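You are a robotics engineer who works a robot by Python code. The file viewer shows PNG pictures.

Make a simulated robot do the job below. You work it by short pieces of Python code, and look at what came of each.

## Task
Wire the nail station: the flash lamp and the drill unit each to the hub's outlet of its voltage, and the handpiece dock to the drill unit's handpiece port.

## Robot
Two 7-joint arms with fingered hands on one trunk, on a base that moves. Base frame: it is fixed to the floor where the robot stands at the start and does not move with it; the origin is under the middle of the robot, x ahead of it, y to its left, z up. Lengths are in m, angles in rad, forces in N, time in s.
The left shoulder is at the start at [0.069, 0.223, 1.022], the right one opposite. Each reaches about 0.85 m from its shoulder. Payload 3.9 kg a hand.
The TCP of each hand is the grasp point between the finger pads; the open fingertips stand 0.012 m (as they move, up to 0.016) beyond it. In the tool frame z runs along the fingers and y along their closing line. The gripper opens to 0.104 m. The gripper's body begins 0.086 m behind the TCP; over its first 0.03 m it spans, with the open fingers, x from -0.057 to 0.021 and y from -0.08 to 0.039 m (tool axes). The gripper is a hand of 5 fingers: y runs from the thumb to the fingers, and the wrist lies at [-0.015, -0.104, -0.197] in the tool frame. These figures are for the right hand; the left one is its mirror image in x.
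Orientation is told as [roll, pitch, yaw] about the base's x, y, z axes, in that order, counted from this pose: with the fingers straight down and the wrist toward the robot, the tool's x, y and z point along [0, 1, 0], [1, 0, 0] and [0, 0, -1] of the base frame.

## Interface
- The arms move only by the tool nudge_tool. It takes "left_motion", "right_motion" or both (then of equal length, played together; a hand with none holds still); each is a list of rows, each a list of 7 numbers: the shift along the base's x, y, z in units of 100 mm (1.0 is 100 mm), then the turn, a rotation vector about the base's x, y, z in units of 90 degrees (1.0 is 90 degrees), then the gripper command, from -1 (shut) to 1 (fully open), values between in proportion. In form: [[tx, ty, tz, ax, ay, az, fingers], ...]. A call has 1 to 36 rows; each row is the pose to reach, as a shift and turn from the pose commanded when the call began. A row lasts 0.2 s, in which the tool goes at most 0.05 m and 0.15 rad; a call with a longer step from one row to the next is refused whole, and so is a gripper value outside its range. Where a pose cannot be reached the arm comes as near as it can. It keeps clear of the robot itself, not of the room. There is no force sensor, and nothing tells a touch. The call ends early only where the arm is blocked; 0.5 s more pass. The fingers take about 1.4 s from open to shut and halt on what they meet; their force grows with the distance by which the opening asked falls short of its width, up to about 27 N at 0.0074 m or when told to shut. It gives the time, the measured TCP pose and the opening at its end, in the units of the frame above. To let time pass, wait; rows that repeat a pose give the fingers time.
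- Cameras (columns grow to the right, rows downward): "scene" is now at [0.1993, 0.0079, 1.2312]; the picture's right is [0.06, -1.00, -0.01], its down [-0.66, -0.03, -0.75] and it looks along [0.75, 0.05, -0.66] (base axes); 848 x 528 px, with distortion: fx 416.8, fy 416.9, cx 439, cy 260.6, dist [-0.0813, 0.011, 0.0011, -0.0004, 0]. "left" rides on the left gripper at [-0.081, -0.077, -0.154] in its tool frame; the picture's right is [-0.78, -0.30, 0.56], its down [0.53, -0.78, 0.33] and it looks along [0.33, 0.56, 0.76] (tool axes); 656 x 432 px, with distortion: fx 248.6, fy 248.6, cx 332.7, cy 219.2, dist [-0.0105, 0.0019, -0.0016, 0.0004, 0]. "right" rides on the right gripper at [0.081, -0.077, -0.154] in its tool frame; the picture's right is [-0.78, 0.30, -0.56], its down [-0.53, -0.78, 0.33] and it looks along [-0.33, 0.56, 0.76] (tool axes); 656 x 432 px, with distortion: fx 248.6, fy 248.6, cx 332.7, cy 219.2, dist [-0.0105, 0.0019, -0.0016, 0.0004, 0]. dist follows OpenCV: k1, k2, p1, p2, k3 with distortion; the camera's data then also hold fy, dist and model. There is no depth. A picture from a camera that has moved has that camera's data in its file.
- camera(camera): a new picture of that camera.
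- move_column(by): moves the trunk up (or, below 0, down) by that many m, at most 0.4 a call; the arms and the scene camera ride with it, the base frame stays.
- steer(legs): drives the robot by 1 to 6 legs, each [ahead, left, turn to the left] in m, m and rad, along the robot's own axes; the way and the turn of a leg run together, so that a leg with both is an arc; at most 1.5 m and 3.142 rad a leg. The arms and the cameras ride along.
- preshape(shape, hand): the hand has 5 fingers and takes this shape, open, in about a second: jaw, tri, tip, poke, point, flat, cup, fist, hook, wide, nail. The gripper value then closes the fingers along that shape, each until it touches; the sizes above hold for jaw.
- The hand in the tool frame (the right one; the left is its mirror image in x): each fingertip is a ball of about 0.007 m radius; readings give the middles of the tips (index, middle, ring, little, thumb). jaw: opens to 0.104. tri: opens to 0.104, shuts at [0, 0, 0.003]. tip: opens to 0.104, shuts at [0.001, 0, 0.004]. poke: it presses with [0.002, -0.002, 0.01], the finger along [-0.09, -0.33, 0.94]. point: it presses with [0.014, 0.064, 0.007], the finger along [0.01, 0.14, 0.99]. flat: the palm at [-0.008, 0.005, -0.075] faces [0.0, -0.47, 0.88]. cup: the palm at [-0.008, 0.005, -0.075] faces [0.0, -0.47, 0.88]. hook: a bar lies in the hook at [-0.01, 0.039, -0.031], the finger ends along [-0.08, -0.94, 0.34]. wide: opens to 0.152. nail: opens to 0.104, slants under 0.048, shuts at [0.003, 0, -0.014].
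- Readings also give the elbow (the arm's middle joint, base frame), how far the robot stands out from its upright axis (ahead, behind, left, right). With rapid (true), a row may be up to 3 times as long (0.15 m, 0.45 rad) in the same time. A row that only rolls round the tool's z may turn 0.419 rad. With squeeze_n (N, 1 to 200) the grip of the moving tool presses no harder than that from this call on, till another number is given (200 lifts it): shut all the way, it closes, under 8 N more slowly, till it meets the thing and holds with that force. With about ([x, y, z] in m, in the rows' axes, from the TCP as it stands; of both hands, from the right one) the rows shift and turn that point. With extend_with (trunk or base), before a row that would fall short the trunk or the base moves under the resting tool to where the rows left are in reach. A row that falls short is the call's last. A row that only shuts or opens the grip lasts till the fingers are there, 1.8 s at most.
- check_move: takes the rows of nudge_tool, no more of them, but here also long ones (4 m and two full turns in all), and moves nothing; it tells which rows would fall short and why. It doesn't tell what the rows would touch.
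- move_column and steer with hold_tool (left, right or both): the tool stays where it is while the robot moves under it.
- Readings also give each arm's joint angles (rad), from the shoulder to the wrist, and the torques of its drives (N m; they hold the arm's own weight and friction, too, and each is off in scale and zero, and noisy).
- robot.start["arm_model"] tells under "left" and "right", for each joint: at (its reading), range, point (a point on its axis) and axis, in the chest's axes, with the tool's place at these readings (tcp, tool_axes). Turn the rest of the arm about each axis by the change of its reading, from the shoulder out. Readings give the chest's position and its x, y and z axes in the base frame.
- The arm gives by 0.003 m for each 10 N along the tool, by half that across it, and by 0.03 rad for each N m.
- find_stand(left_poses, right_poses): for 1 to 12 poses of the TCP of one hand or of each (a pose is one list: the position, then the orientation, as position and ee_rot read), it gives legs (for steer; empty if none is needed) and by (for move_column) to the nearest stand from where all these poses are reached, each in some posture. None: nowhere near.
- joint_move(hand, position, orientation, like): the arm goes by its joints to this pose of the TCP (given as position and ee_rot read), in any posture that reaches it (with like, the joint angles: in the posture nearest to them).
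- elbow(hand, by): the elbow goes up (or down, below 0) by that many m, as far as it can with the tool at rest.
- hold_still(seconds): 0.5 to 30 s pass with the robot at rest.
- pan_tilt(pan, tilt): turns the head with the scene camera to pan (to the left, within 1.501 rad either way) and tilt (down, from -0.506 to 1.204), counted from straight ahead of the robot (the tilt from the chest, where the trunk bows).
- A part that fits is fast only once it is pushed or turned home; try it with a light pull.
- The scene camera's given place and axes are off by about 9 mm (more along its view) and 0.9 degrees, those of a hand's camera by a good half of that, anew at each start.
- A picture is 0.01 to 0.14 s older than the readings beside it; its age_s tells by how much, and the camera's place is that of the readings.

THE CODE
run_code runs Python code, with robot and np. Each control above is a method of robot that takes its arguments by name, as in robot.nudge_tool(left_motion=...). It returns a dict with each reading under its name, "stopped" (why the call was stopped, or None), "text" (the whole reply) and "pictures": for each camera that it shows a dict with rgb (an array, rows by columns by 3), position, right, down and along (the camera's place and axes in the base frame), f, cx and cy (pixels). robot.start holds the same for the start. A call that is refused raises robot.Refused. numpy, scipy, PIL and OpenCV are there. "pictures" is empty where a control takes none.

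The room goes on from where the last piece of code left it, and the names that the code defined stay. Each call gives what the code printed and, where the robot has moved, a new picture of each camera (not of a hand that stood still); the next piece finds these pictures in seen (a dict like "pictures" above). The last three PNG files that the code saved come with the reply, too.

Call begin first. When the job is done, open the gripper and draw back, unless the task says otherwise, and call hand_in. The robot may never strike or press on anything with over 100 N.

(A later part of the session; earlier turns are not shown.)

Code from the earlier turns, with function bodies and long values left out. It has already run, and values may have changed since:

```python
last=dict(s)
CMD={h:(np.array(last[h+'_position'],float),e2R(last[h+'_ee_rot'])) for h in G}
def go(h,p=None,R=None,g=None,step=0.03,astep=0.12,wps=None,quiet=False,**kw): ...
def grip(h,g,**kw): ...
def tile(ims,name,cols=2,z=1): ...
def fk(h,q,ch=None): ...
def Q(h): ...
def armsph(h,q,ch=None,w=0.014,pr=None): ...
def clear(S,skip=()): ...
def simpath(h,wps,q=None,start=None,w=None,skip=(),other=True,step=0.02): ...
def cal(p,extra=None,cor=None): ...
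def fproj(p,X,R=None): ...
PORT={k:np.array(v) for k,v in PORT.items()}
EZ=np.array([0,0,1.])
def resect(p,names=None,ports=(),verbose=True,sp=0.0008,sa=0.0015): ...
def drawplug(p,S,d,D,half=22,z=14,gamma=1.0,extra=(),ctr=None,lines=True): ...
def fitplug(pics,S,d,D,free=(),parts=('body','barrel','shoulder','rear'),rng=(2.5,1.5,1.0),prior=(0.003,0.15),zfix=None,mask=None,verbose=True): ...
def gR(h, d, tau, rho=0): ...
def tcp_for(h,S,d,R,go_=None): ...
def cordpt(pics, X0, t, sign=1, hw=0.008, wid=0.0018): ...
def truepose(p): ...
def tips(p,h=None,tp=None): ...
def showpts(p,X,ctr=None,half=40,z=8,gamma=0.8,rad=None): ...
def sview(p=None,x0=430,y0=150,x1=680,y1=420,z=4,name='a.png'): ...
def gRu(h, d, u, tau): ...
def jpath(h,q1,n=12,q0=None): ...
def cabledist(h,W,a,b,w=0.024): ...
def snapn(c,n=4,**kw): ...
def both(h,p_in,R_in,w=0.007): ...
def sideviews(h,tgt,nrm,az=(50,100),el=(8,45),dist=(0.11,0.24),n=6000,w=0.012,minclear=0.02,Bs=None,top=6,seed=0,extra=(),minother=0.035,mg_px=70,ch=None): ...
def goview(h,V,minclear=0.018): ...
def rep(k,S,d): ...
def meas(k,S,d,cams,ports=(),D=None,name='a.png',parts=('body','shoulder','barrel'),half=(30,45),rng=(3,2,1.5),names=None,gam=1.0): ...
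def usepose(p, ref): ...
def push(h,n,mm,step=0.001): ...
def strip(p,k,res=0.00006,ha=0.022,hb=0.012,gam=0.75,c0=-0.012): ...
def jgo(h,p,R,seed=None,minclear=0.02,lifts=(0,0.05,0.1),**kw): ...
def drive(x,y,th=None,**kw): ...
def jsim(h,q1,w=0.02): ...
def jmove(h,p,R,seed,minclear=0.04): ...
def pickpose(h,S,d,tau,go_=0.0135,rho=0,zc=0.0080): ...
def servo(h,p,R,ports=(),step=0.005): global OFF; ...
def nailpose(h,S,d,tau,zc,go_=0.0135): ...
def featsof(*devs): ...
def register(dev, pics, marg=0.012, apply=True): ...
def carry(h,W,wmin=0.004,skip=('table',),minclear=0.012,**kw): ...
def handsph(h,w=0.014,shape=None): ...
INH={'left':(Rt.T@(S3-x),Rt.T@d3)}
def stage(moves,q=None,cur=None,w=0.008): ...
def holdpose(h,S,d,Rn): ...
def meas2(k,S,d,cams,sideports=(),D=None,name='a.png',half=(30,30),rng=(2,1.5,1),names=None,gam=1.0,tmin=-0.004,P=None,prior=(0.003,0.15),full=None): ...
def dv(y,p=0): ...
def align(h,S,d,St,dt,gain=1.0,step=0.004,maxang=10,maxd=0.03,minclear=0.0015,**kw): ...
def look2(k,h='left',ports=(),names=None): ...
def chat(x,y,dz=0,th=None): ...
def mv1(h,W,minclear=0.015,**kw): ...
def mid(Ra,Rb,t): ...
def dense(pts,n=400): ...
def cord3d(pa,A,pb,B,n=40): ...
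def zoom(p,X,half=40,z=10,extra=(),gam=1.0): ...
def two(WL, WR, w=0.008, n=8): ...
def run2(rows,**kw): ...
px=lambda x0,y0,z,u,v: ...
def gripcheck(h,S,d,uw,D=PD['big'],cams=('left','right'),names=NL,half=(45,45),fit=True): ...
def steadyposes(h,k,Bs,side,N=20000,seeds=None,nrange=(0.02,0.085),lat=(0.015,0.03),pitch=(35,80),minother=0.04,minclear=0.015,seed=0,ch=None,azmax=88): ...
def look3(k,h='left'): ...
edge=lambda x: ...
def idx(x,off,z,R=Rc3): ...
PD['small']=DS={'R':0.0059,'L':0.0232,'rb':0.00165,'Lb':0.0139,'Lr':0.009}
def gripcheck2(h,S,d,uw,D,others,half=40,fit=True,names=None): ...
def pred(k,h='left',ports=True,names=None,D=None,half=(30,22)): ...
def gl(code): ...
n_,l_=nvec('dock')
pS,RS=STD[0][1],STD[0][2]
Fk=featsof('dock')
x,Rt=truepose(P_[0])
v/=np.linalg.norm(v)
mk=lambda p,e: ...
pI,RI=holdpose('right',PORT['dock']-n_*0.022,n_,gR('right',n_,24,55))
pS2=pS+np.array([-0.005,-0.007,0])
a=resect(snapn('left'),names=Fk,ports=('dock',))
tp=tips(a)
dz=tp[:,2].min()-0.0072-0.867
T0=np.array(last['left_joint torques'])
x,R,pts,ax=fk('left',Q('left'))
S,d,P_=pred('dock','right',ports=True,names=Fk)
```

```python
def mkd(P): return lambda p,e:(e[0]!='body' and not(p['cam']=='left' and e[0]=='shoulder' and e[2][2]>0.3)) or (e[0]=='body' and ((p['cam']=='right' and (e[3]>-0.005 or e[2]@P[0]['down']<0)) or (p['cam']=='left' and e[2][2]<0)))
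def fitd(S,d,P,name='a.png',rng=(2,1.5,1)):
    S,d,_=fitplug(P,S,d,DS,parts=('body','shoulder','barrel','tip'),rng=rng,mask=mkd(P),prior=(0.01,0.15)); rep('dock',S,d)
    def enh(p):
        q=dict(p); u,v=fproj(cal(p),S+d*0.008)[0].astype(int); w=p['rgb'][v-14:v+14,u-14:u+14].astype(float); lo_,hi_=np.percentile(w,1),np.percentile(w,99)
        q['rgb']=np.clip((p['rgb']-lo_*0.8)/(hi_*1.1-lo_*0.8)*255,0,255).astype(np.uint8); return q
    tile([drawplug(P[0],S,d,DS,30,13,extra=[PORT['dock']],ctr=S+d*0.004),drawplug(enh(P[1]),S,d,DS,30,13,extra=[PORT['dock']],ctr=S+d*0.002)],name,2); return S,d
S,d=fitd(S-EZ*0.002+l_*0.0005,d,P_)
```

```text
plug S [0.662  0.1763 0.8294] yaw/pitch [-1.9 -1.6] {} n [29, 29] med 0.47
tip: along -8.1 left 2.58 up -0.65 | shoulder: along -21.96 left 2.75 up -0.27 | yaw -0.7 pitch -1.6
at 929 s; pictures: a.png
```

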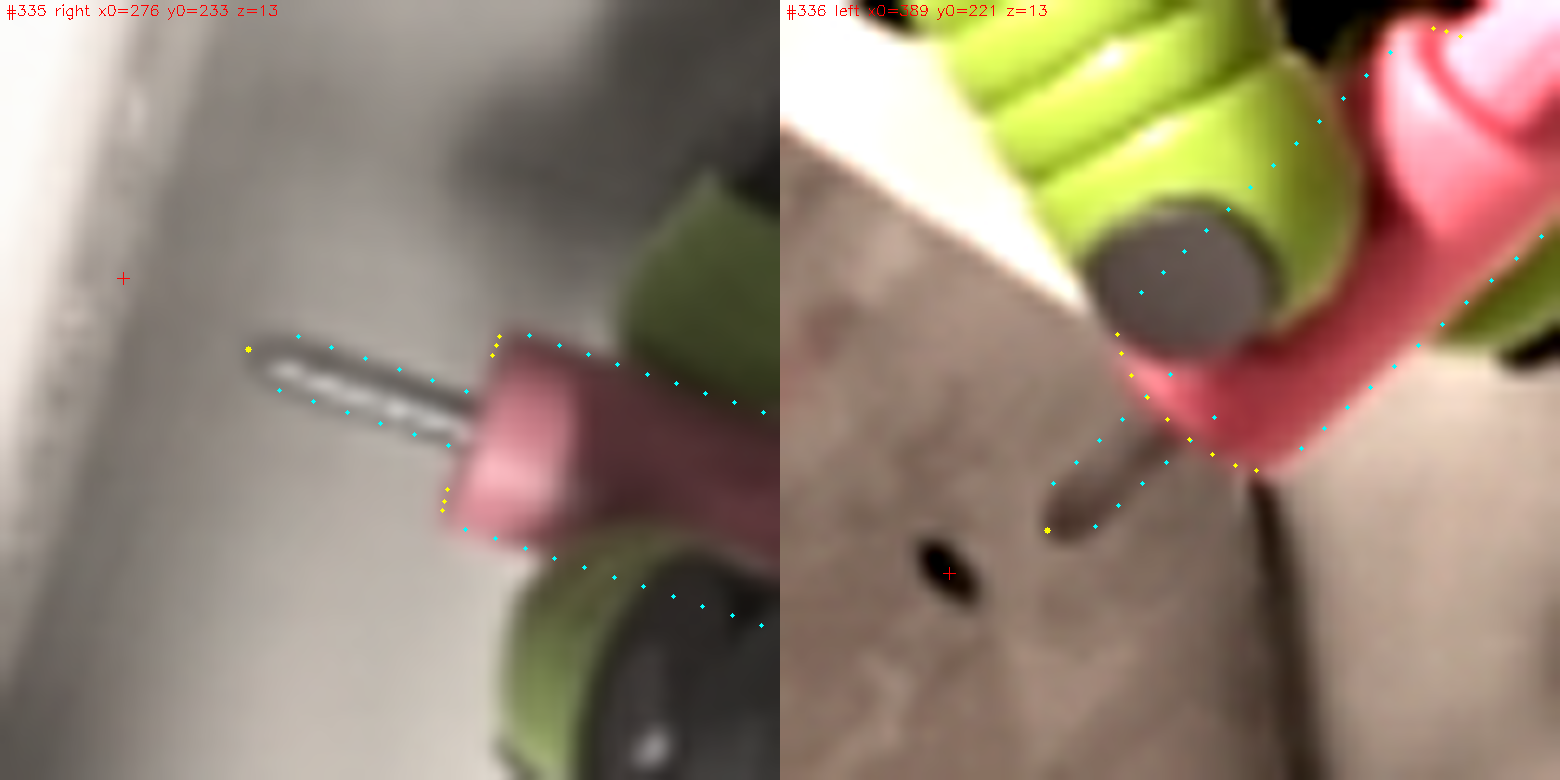

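```python
x,Rt=truepose(P_[0]); INH['right']=(Rt.T@(S-x),Rt.T@d)
S,d=align('right',S,d,PORT['dock']-n_*0.0175+EZ*0.0002,n_,step=0.002,minclear=-0.01)
def look2d():
    A_=resect(snapn('right',6),names=Fk); B_=resect(snapn('left',8),names=Fk,ports=('dock',)); x,Rt=truepose(A_)
    return x+Rt@INH['right'][0],Rt@INH['right'][1],[A_,B_]
S,d,P_=look2d(); rep('dock',S,d); S,d=fitd(S,d,P_)
```

```text
right at [0.6526 0.168  0.8325] rpy [ 15.6  54.8 -97.7] err mm [0.5 1.7 1.6] deg [0.1 0.1 0. ] w 0.0045
resect 337 right 1 max px 0.01 TkD [ 0.4  1.  -0. ] [-0.03  0.01 -0.01]
resect 338 left 3 max px 0.12 TkB [ 0.3  0.7 -1. ] [-0.02  0.01 -0.02]
tip: along -3.7 left -0.07 up 0.34 | shoulder: along -17.57 left -0.08 up 0.41 | yaw 0.0 pitch -0.3
plug S [0.6663 0.1729 0.8308] yaw/pitch [-1.6  0.1] {} n [26, 27] med 0.37
tip: along -3.7 left -0.63 up 1.18 | shoulder: along -17.58 left -0.55 up 1.16 | yaw -0.4 pitch 0.1
at 930 s; pictures: scene, right, a.png
```

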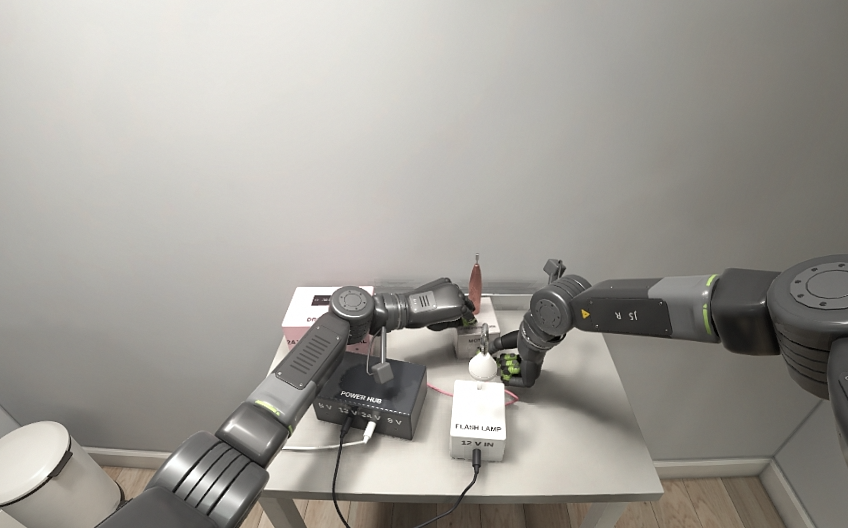

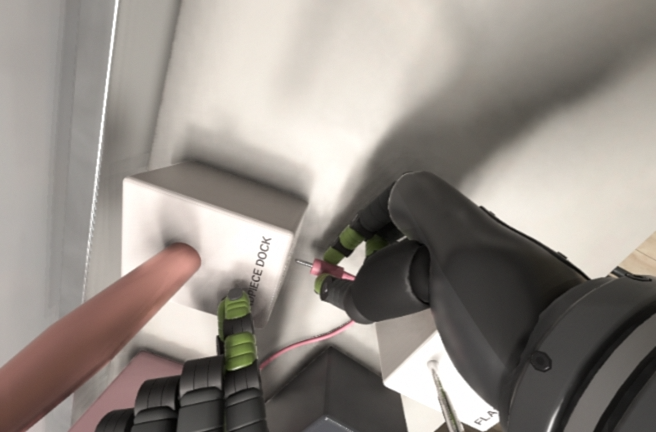

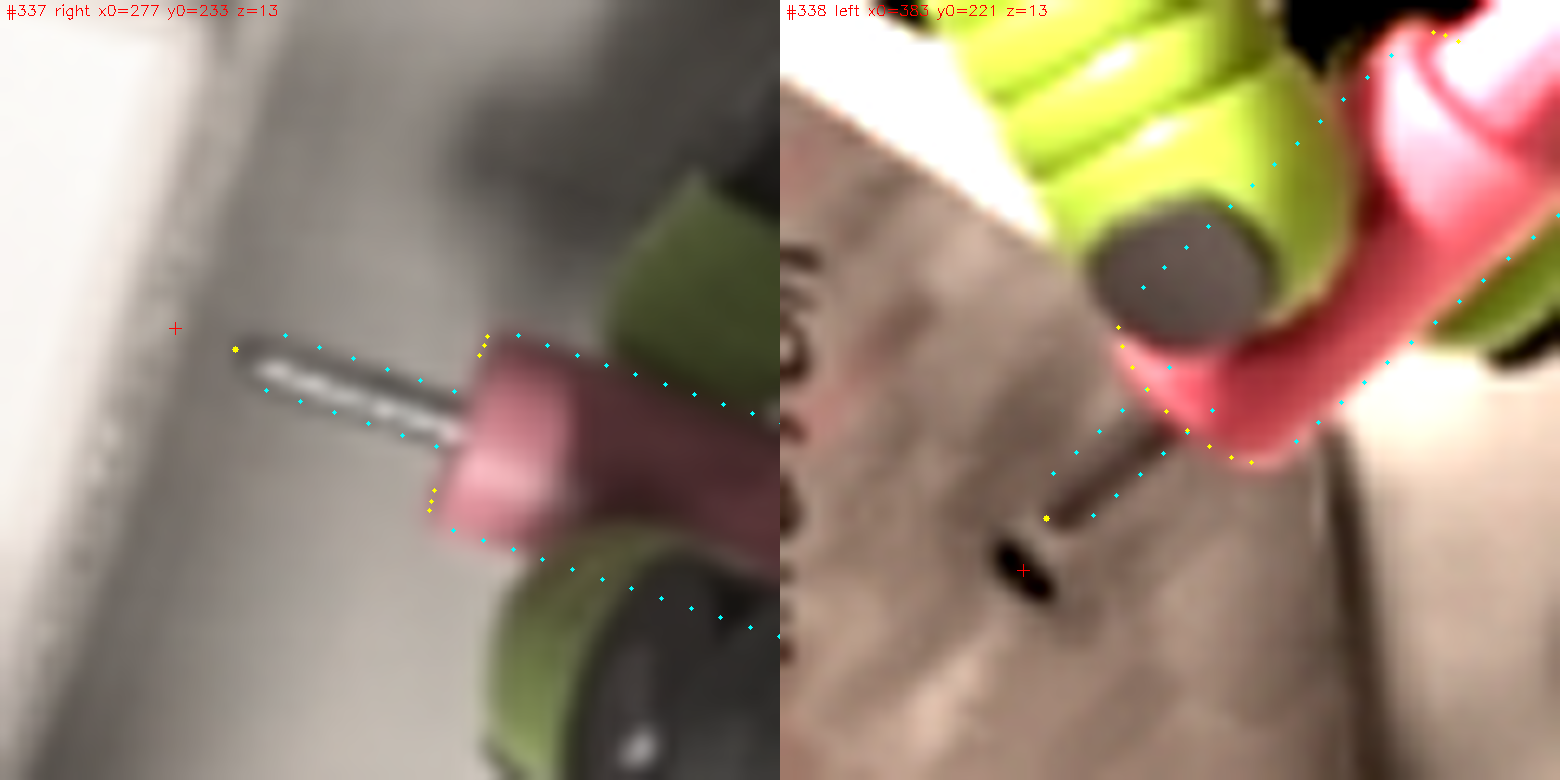

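```python
x,Rt=truepose(P_[0]); INH['right']=(Rt.T@(S-x),Rt.T@d)
go('right',CMD['right'][0]+n_*0.002-EZ*0.001+l_*0.0005,step=0.001); print(last['right_fingertips'])
S,d,P_=look2d(); rep('dock',S,d); S,d=fitd(S,d,P_)
```

```text
right at [0.6539 0.1662 0.8311] rpy [ 15.6  54.8 -97.7] err mm [-0.2 -0.6  1.2] deg [0.1 0.1 0. ] w 0.0045
[[0.0009, 0.0085, 0.0043], [-0.0093, -0.0018, -0.0588], [-0.0249, -0.0039, -0.0661], [-0.0371, -0.0059, -0.0717], [0.0008, -0.0135, 0.0037]]
resect 339 right 1 max px 0.01 TkD [0.7 1.  0.1] [-0.03  0.02 -0.01]
resect 340 left 3 max px 0.22 dock [ 0.1  0.6 -1.9] [-0.03  0.02 -0.  ]
tip: along -2.3 left -0.96 up 1.36 | shoulder: along -16.23 left -0.89 up 1.27 | yaw -0.3 pitch 0.4
plug S [0.6674 0.1745 0.8302] yaw/pitch [1.8 1.7] {} n [21, 27] med 0.45
tip: along -2.6 left 1.80 up 0.91 | shoulder: along -16.51 left 1.06 up 0.50 | yaw 3.1 pitch 1.7
at 931 s; pictures: scene, a.png
```

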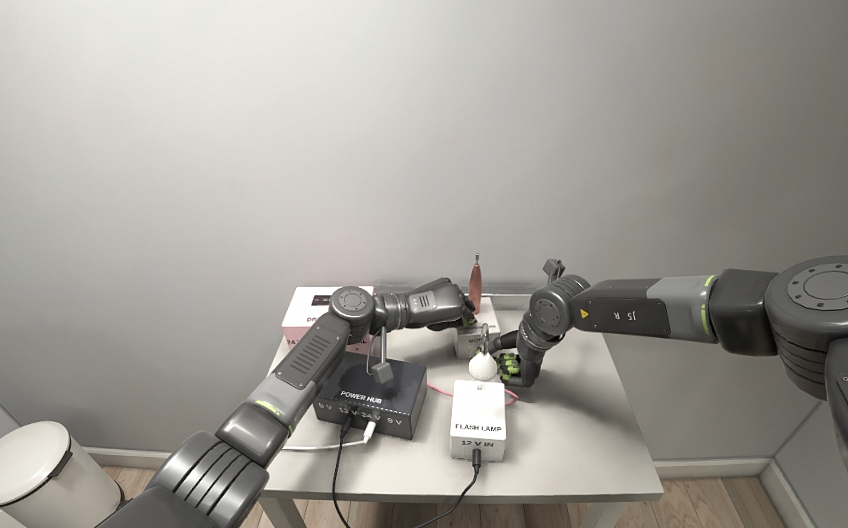

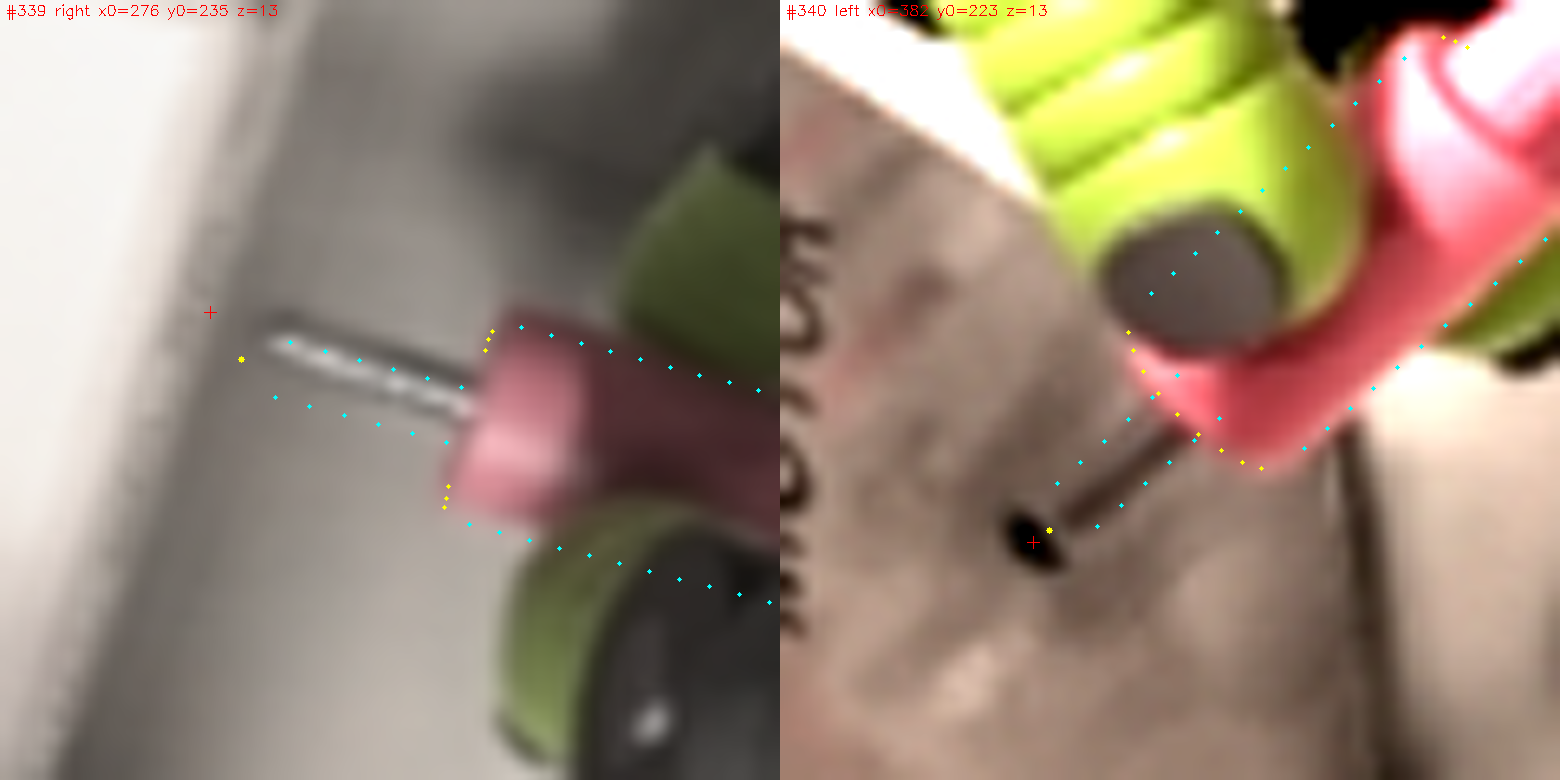

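```python
def lk(tag):
    A_=resect(snapn('right',4),names=Fk,verbose=False); B_=resect(snapn('left',6),names=Fk,verbose=False); x,Rt=truepose(A_); S=x+Rt@INH['right'][0]; d=Rt@INH['right'][1]
    print(tag,'adj',(A_['adj'][:3]*1e3).round(1),(B_['adj'][:3]*1e3).round(1)); rep('dock',S,d)
    return [strip(A_,'dock',c0=-0.012),strip(B_,'dock',c0=-0.012,gam=0.6)],[A_,B_]
ims=[]
push('right',n_,2.5); i_,P_=lk(1); ims+=i_
push('right',n_,2.5); i_,P_=lk(2); ims+=i_
tile(ims,'a.png',2)
```

```text
right at [0.6551 0.1674 0.8299] rpy [ 15.6  54.8 -97.6] err mm [-1.5  0.7 -0. ] deg [0.1 0.1 0.1] w 0.0045
dtau [-0.03  0.41  0.06  0.    0.01 -0.03 -0.04] F~ [-0.5 -0.5  0.4] [[0.0009, 0.0085, 0.0043], [0.0008, -0.0135, 0.0037]]
1 adj [ 0.3  0.6 -0. ] [ 0.4  0.7 -0.4]
tip: along 0.0 left 0.02 up -0.38 | shoulder: along -13.88 left 0.07 up -0.45 | yaw -0.2 pitch 0.3
right at [0.6591 0.1662 0.8308] rpy [ 15.6  54.8 -97.6] err mm [ 0.  -0.5  0.9] deg [0.1 0.1 0.1] w 0.0045
dtau [-0.15 -0.14  0.04 -0.35 -0.01  0.05  0.03] F~ [ 1.3  0.3 -1. ] [[0.0009, 0.0085, 0.0043], [0.0008, -0.0135, 0.0037]]
2 adj [0.5 0.2 0.1] [ 0.3  0.7 -0.3]
tip: along 2.5 left -0.23 up -0.88 | shoulder: along -11.38 left -0.13 up -0.96 | yaw -0.4 pitch 0.3
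at 932 s; pictures: scene, right, a.png
```

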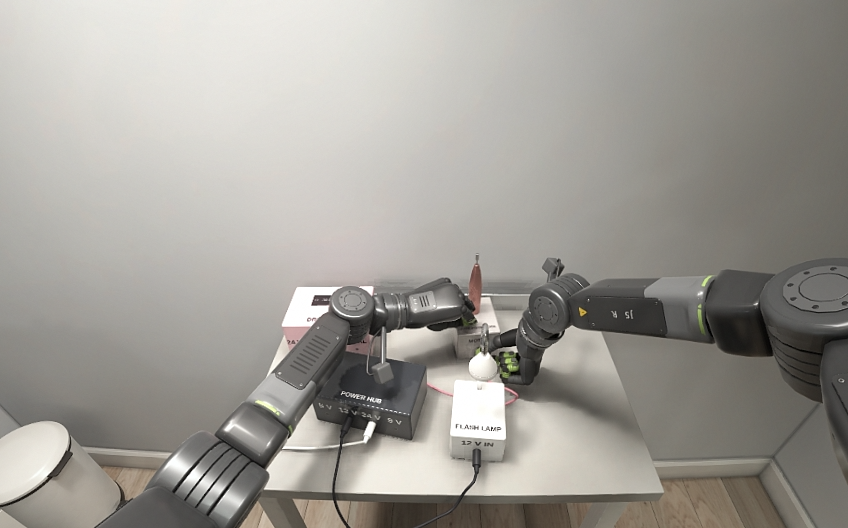

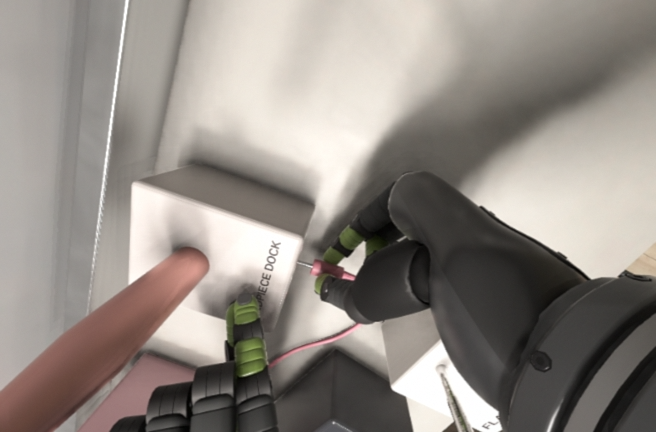

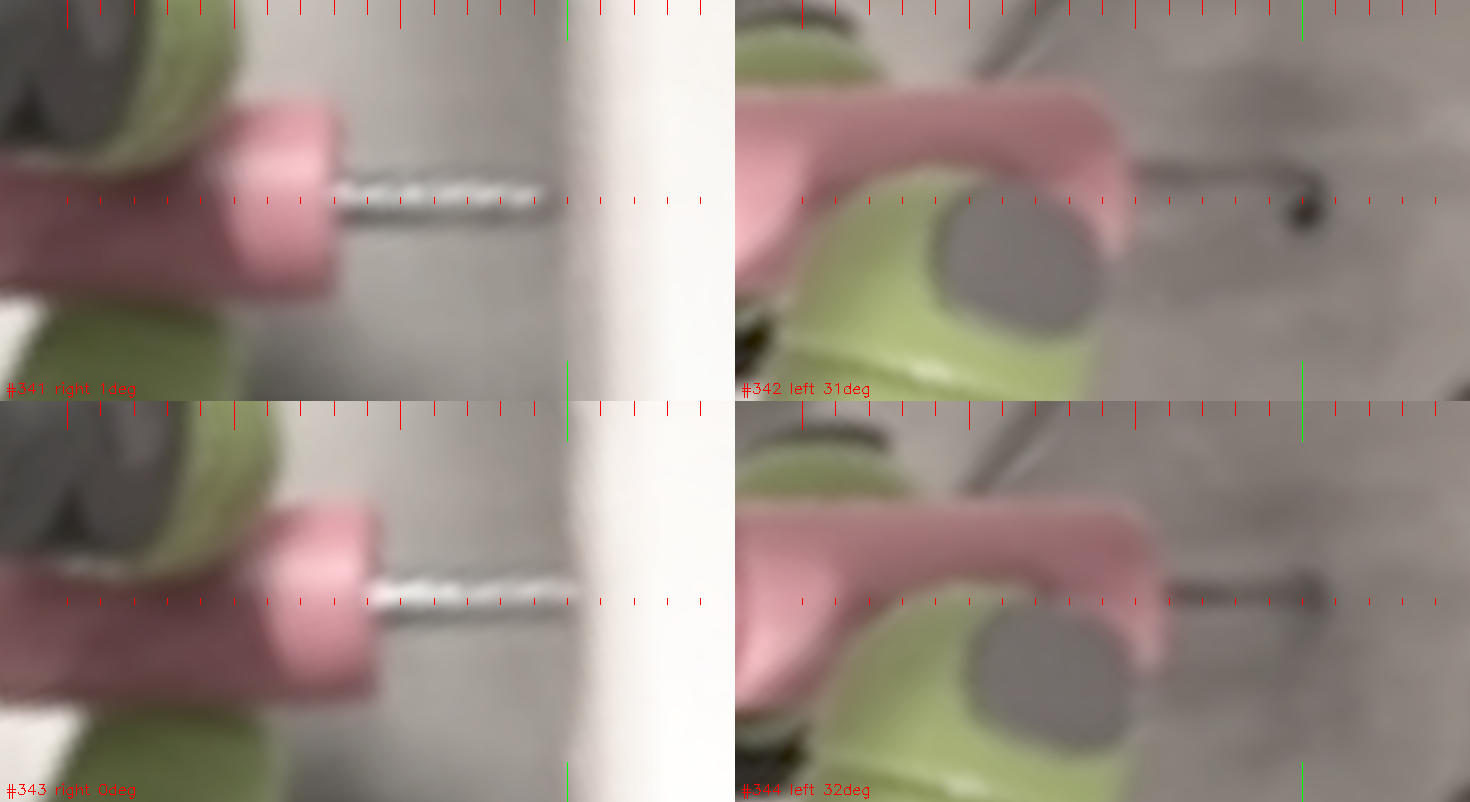

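```python
ims=[]
go('right',CMD['right'][0]+EZ*0.0005,step=0.001)
push('right',n_,3); i_,P_=lk(1); ims+=i_
grip('right',-1,squeeze_n=11)
push('right',n_,3); i_,P_=lk(2); ims+=i_
tile(ims,'a.png',2)
```

```text
right at [0.6593 0.1661 0.8308] rpy [ 15.6  54.8 -97.6] err mm [ 0.2 -0.6  0.4] deg [0.1 0.1 0.1] w 0.0045
right at [0.6618 0.1673 0.8322] rpy [ 15.5  54.8 -97.7] err mm [-0.3  0.7  1.8] deg [0.1 0.2 0. ] w 0.0044
dtau [ 1.13 -0.07  0.77 -0.72 -0.04 -0.54  0.06] F~ [2.4 0.4 0.6] [[0.0009, 0.0085, 0.0043], [0.0004, -0.013, 0.0031]]
1 adj [0.4 0.  0.1] [ 0.3  0.8 -0.4]
tip: along 4.9 left -0.50 up 0.94 | shoulder: along -8.99 left -0.41 up 0.88 | yaw -0.4 pitch 0.3
right at [0.6616 0.1669 0.8321] rpy [ 15.5  54.8 -97.6] err mm [-0.5  0.3  1.7] deg [0.1 0.2 0.2] w 0.005
right at [0.6626 0.167  0.831 ] rpy [ 15.4  54.8 -97.7] err mm [-2.5  0.5  0.6] deg [0.1 0.2 0.2] w 0.0048
dtau [-0.15 -0.54  0.31 -0.47  0.09 -0.09 -0.03] F~ [ 2.4  1.1 -1.5] [[0.0022, 0.0082, 0.0051], [-0.0004, -0.0113, 0.0027]]
2 adj [ 0.5 -0.2  0.1] [ 0.3  0.7 -0.4]
tip: along 7.9 left -1.25 up 1.17 | shoulder: along -6.01 left -1.17 up 1.12 | yaw -0.3 pitch 0.2
at 935 s; pictures: scene, right, a.png
```

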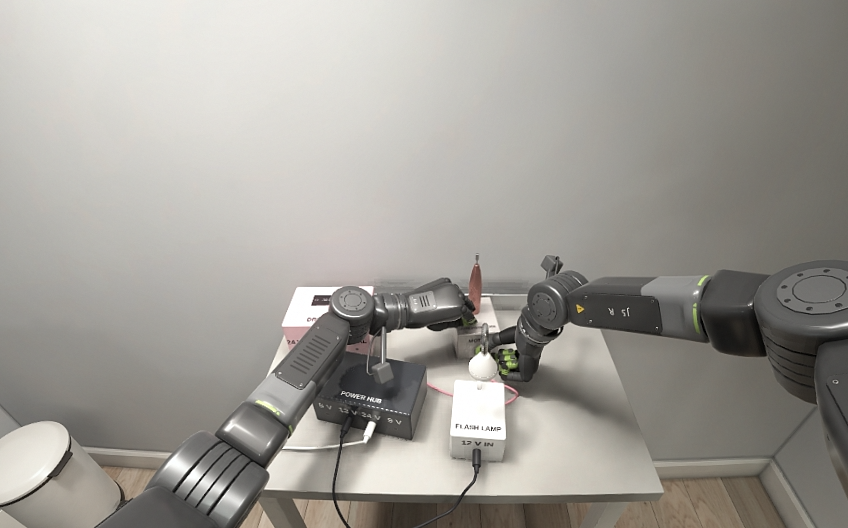

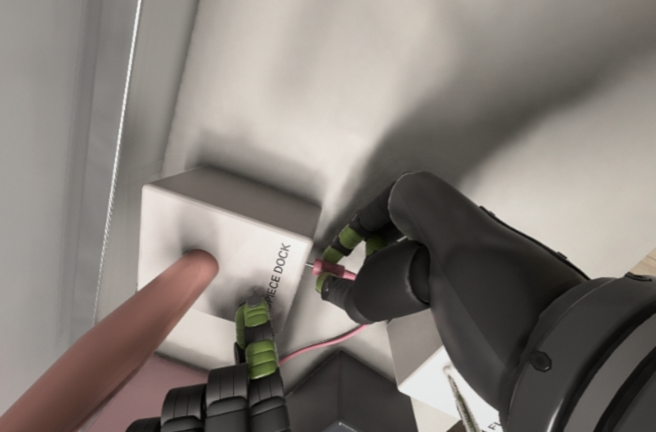

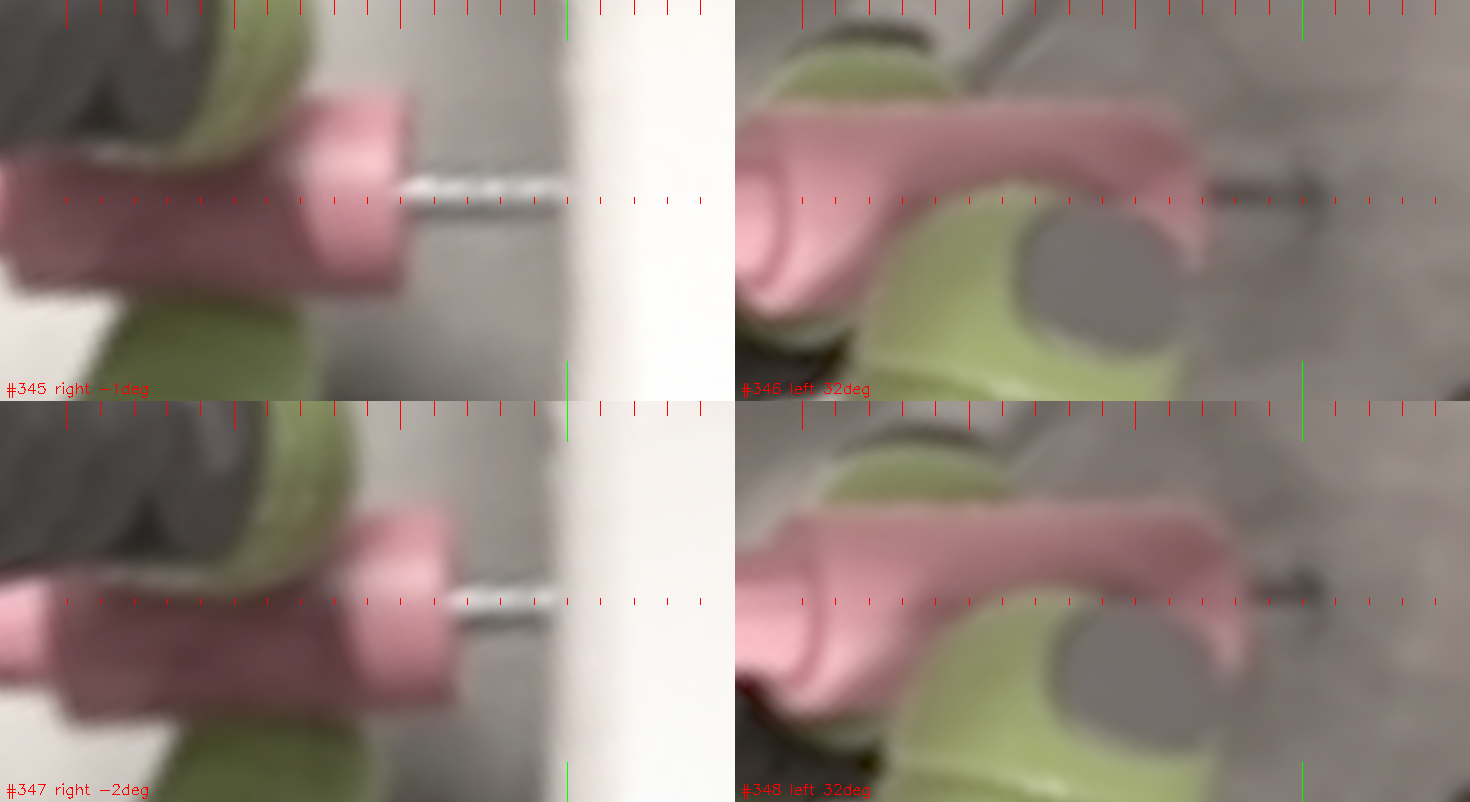

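```python
ims=[]
go('right',CMD['right'][0]+l_*0.0008,step=0.001)
push('right',n_,3); i_,P_=lk(1); ims+=i_
push('right',n_,3); i_,P_=lk(2); ims+=i_
tile(ims,'a.png',2)
```

```text
right at [0.6638 0.1675 0.831 ] rpy [ 15.4  54.8 -97.7] err mm [-1.3  0.2  0.6] deg [0.1 0.2 0.2] w 0.0048
right at [0.6651 0.1681 0.831 ] rpy [ 15.2  54.8 -97.8] err mm [-3.   0.8  0.6] deg [0.2 0.3 0.2] w 0.0052
dtau [-0.05  0.52  0.24 -0.72 -0.11 -0.31  0.05] F~ [ 2.2 -0.3 -1.1] [[0.0009, 0.0089, 0.0045], [-0.0014, -0.0125, 0.003]]
1 adj [-0.8  1.2 -0.3] [ 0.3  0.7 -0.5]
tip: along 9.9 left 0.22 up -0.23 | shoulder: along -3.99 left 0.28 up -0.25 | yaw -0.2 pitch 0.1
right at [0.667  0.1692 0.8306] rpy [ 15.3  54.8 -97.8] err mm [-4.1  2.   0.2] deg [0.1 0.3 0.1] w 0.0051
dtau [ 0.39  0.06  0.54 -0.85 -0.05 -0.35  0.05] F~ [ 2.9  0.3 -0.8] [[0.002, 0.0082, 0.0039], [-0.0014, -0.0125, 0.003]]
2 adj [ 0.1  0.9 -0.1] [ 0.3  0.8 -0.2]
tip: along 11.1 left -0.37 up 0.27 | shoulder: along -2.77 left -0.34 up 0.27 | yaw -0.1 pitch -0.0
at 937 s; pictures: scene, right, a.png
```

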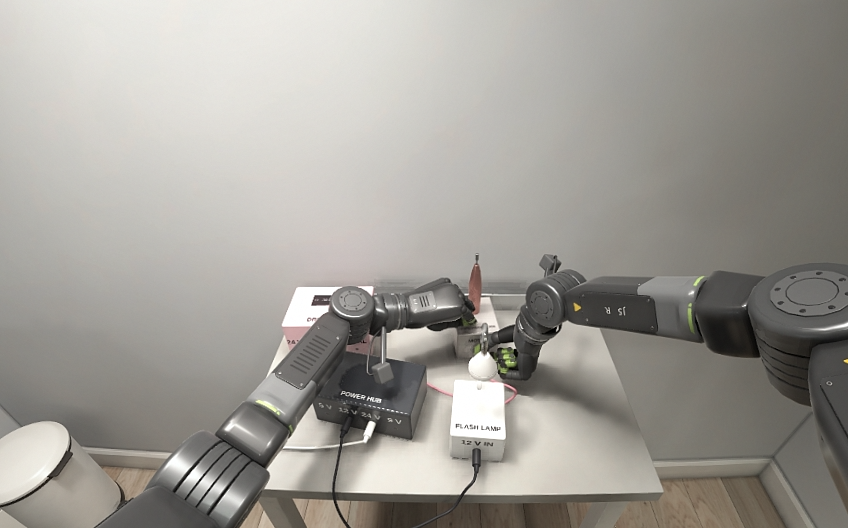

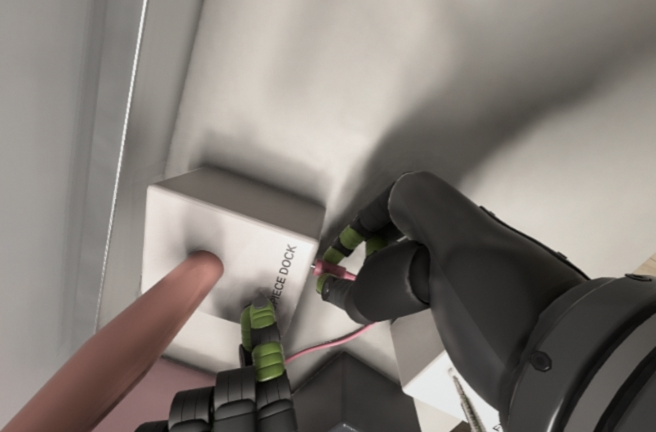

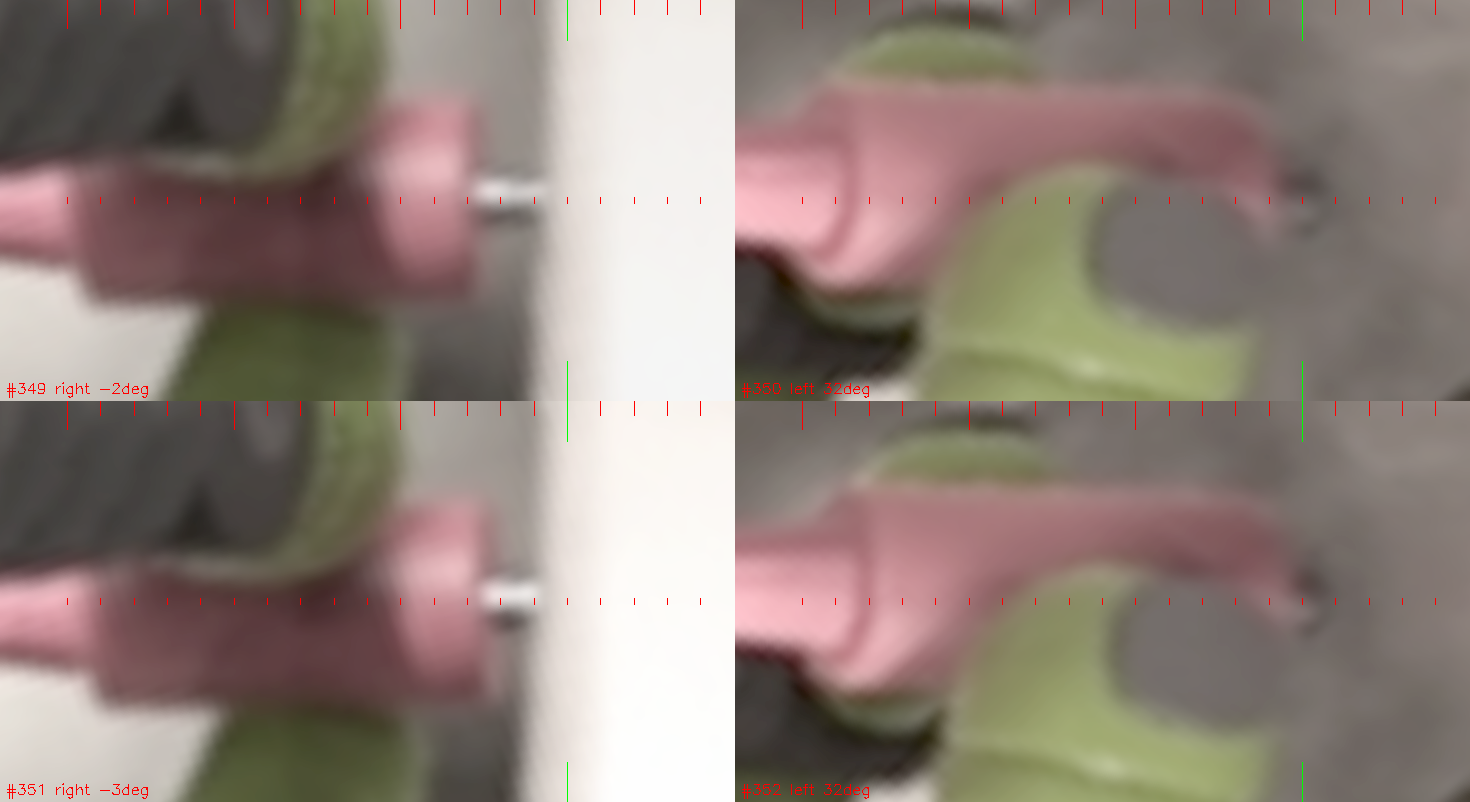

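```python
ims=[]
go('right',CMD['right'][0]+EZ*0.0008-l_*0.0001,step=0.001)
push('right',n_,2.5); i_,P_=lk(1); ims+=i_
push('right',n_,2); i_,P_=lk(2); ims+=i_
tile(ims,'a.png',2)
```

```text
right at [0.6671 0.1691 0.8307] rpy [ 15.3  54.8 -97.8] err mm [-4.   2.  -0.5] deg [0.1 0.3 0.1] w 0.0051
right at [0.6686 0.1675 0.8304] rpy [ 15.1  54.8 -97.8] err mm [-5.   0.5 -0.8] deg [0.1 0.4 0.3] w 0.005
dtau [ 0.46  0.12  0.    0.11 -0.1  -0.18  0.04] F~ [-0.5 -0.3  0.9] [[0.002, 0.0082, 0.0039], [-0.0014, -0.0125, 0.003]]
1 adj [ 0.6 -0.7  0.2] [ 0.4  0.7 -0.2]
tip: along 13.2 left -0.46 up 1.01 | shoulder: along -0.74 left -0.42 up 1.00 | yaw -0.2 pitch 0.0
right at [0.6723 0.1683 0.8314] rpy [ 15.2  54.8 -97.8] err mm [-3.3  1.3  0.2] deg [0.2 0.3 0.2] w 0.0047
dtau [-0.57  0.41 -0.37 -0.16 -0.01  0.2  -0.01] F~ [-0.1 -0.6 -0.8] [[0.0002, 0.0091, 0.0048], [-0.0002, -0.0129, 0.0028]]
2 adj [-0.1 -0.1  0. ] [ 0.1  0.4 -0.1]
tip: along 15.6 left 0.25 up 0.58 | shoulder: along 1.75 left 0.30 up 0.56 | yaw -0.2 pitch 0.1
at 939 s; pictures: scene, right, a.png
```

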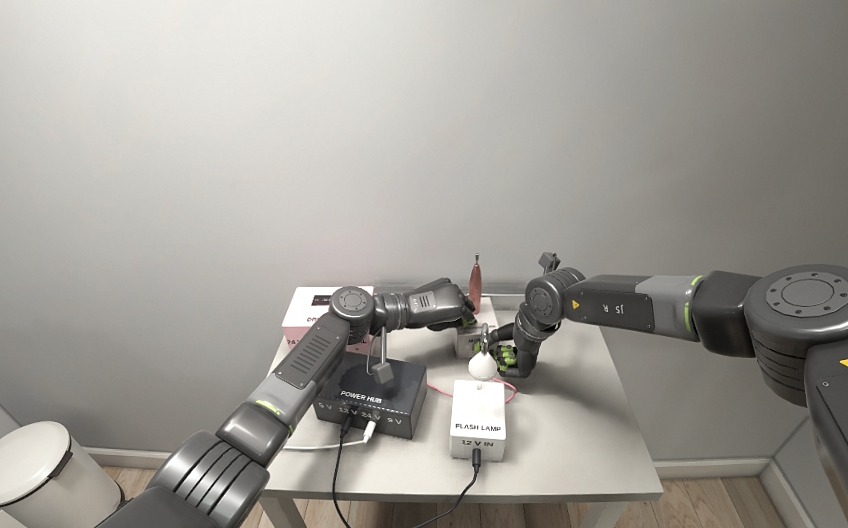

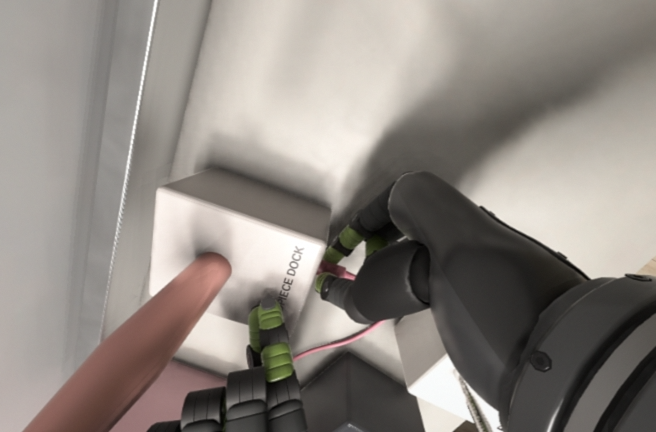

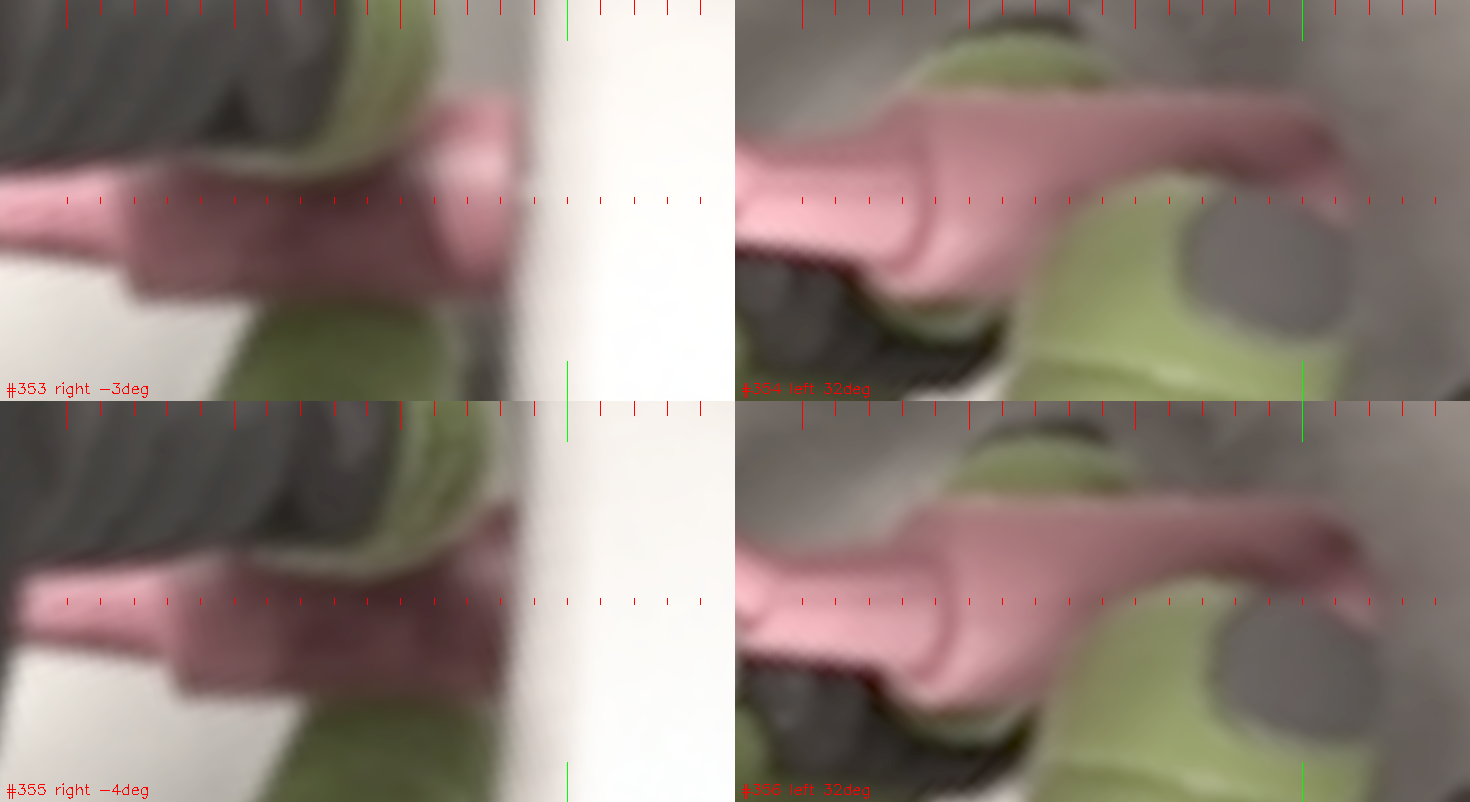

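```python
ims=[]
push('right',n_,2); i_,P_=lk(1); ims+=i_
push('right',n_,-8.0); i_,P_=lk(2); ims+=i_
tile(ims,'a.png',2)
```

```text
right at [0.6723 0.1668 0.8326] rpy [ 15.1  54.7 -97.9] err mm [-5.3 -0.2  1.4] deg [0.  0.4 0.3] w 0.0047
dtau [ 1.21 -0.35  0.77 -0.76 -0.01 -0.63  0.07] F~ [3.1 0.8 0.2] [[0.0002, 0.0091, 0.0048], [-0.001, -0.0118, 0.0027]]
1 adj [-0.2  1.2 -0.2] [ 0.1  0.3 -0.1]
tip: along 16.5 left 0.41 up 0.48 | shoulder: along 2.63 left 0.43 up 0.51 | yaw -0.1 pitch -0.1
right at [0.6698 0.167  0.8314] rpy [ 15.6  54.8 -97.7] err mm [ 0.2 -0.1  0.2] deg [ 0.1  0.1 -0. ] w 0.0046
dtau [-2.28  0.51 -1.87  3.54  0.32  1.89 -0.22] F~ [-13.5  -2.2   3.7] [[0.0024, 0.0095, 0.005], [0.0009, -0.0128, 0.003]]
2 adj [ 1.   1.6 -0.1] [ 0.2  0.3 -0.1]
tip: along 14.3 left -0.29 up 1.71 | shoulder: along 0.42 left -0.22 up 1.65 | yaw -0.3 pitch 0.2
at 942 s; pictures: scene, a.png
```

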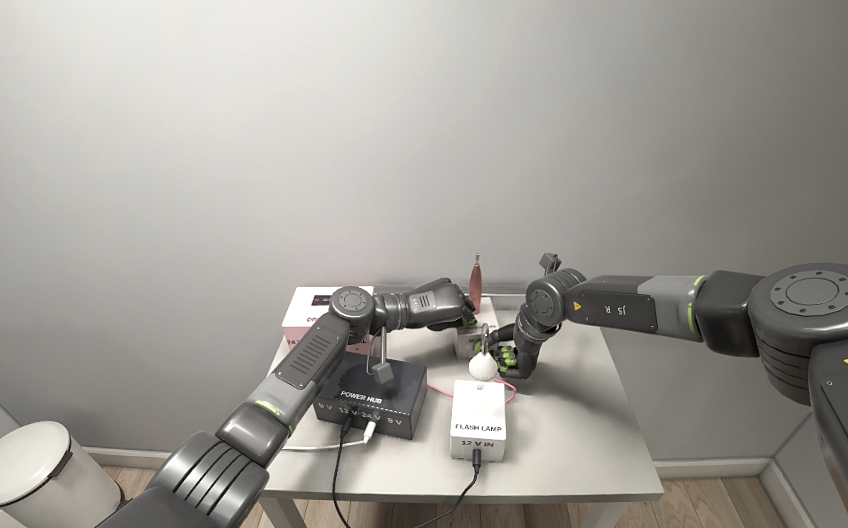

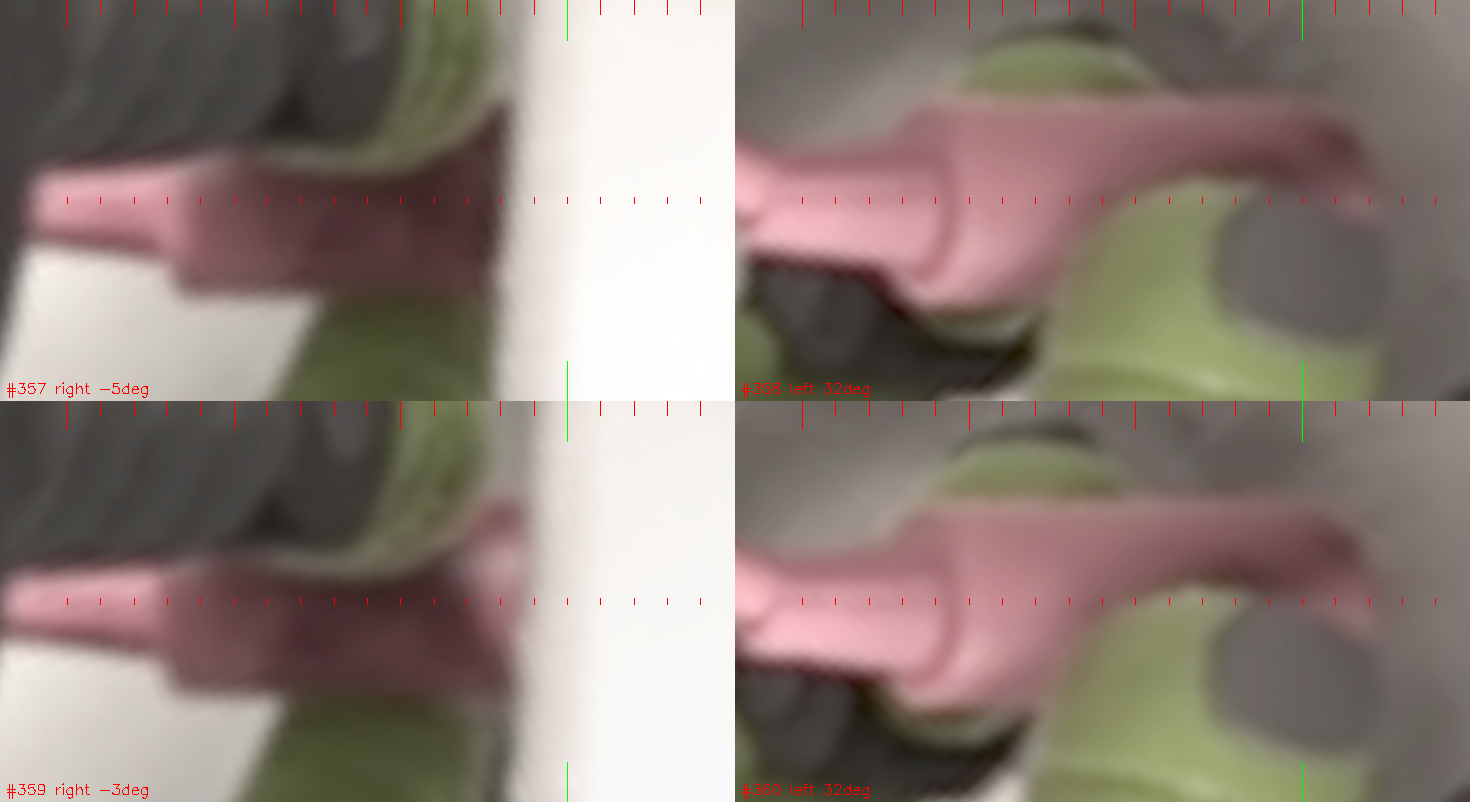

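```python
ims=[]
push('right',n_,-1.8); i_,P_=lk(1); ims+=i_
push('right',n_,5.5); push('right',n_,-2.5); i_,P_=lk(2); ims+=i_
tile(ims,'a.png',2)
```

```text
right at [0.669  0.1681 0.8329] rpy [ 15.9  54.9 -97.5] err mm [1.2 0.9 1.7] deg [ 0.2 -0.1 -0.1] w 0.0046
dtau [-1.26 -0.15 -0.6   1.15  0.19  0.77 -0.09] F~ [-3.8 -0.2  0.1] [[0.0024, 0.0095, 0.005], [0.0015, -0.0132, 0.0031]]
1 adj [-0.9  0.4 -0.2] [-0.8  1.2 -0. ]
tip: along 13.1 left 0.51 up 1.30 | shoulder: along -0.75 left 0.62 up 1.18 | yaw -0.5 pitch 0.5
right at [0.6706 0.1665 0.831 ] rpy [ 15.5  54.8 -97.6] err mm [-2.7 -0.5 -0.2] deg [0.1 0.2 0.1] w 0.0048
dtau [ 0.86 -0.37  1.01 -2.53 -0.21 -0.97  0.08] F~ [ 9.5  1.5 -3.7] [[0.0024, 0.0095, 0.005], [-0.0002, -0.0135, 0.0033]]
right at [0.6691 0.1677 0.8328] rpy [ 15.6  54.8 -97.6] err mm [-1.7  0.6  1.6] deg [0.1 0.1 0. ] w 0.0048
dtau [ 0.37  0.52 -0.34  1.36  0.02  0.42  0.  ] F~ [-6.  -1.4  3.8] [[0.0024, 0.0095, 0.005], [0.0007, -0.0137, 0.0026]]
2 adj [-0.5  1.  -0.2] [-0.8  1.2 -0. ]
tip: along 14.3 left -0.35 up 1.94 | shoulder: along 0.42 left -0.23 up 1.89 | yaw -0.5 pitch 0.2
at 945 s; pictures: scene, a.png
```

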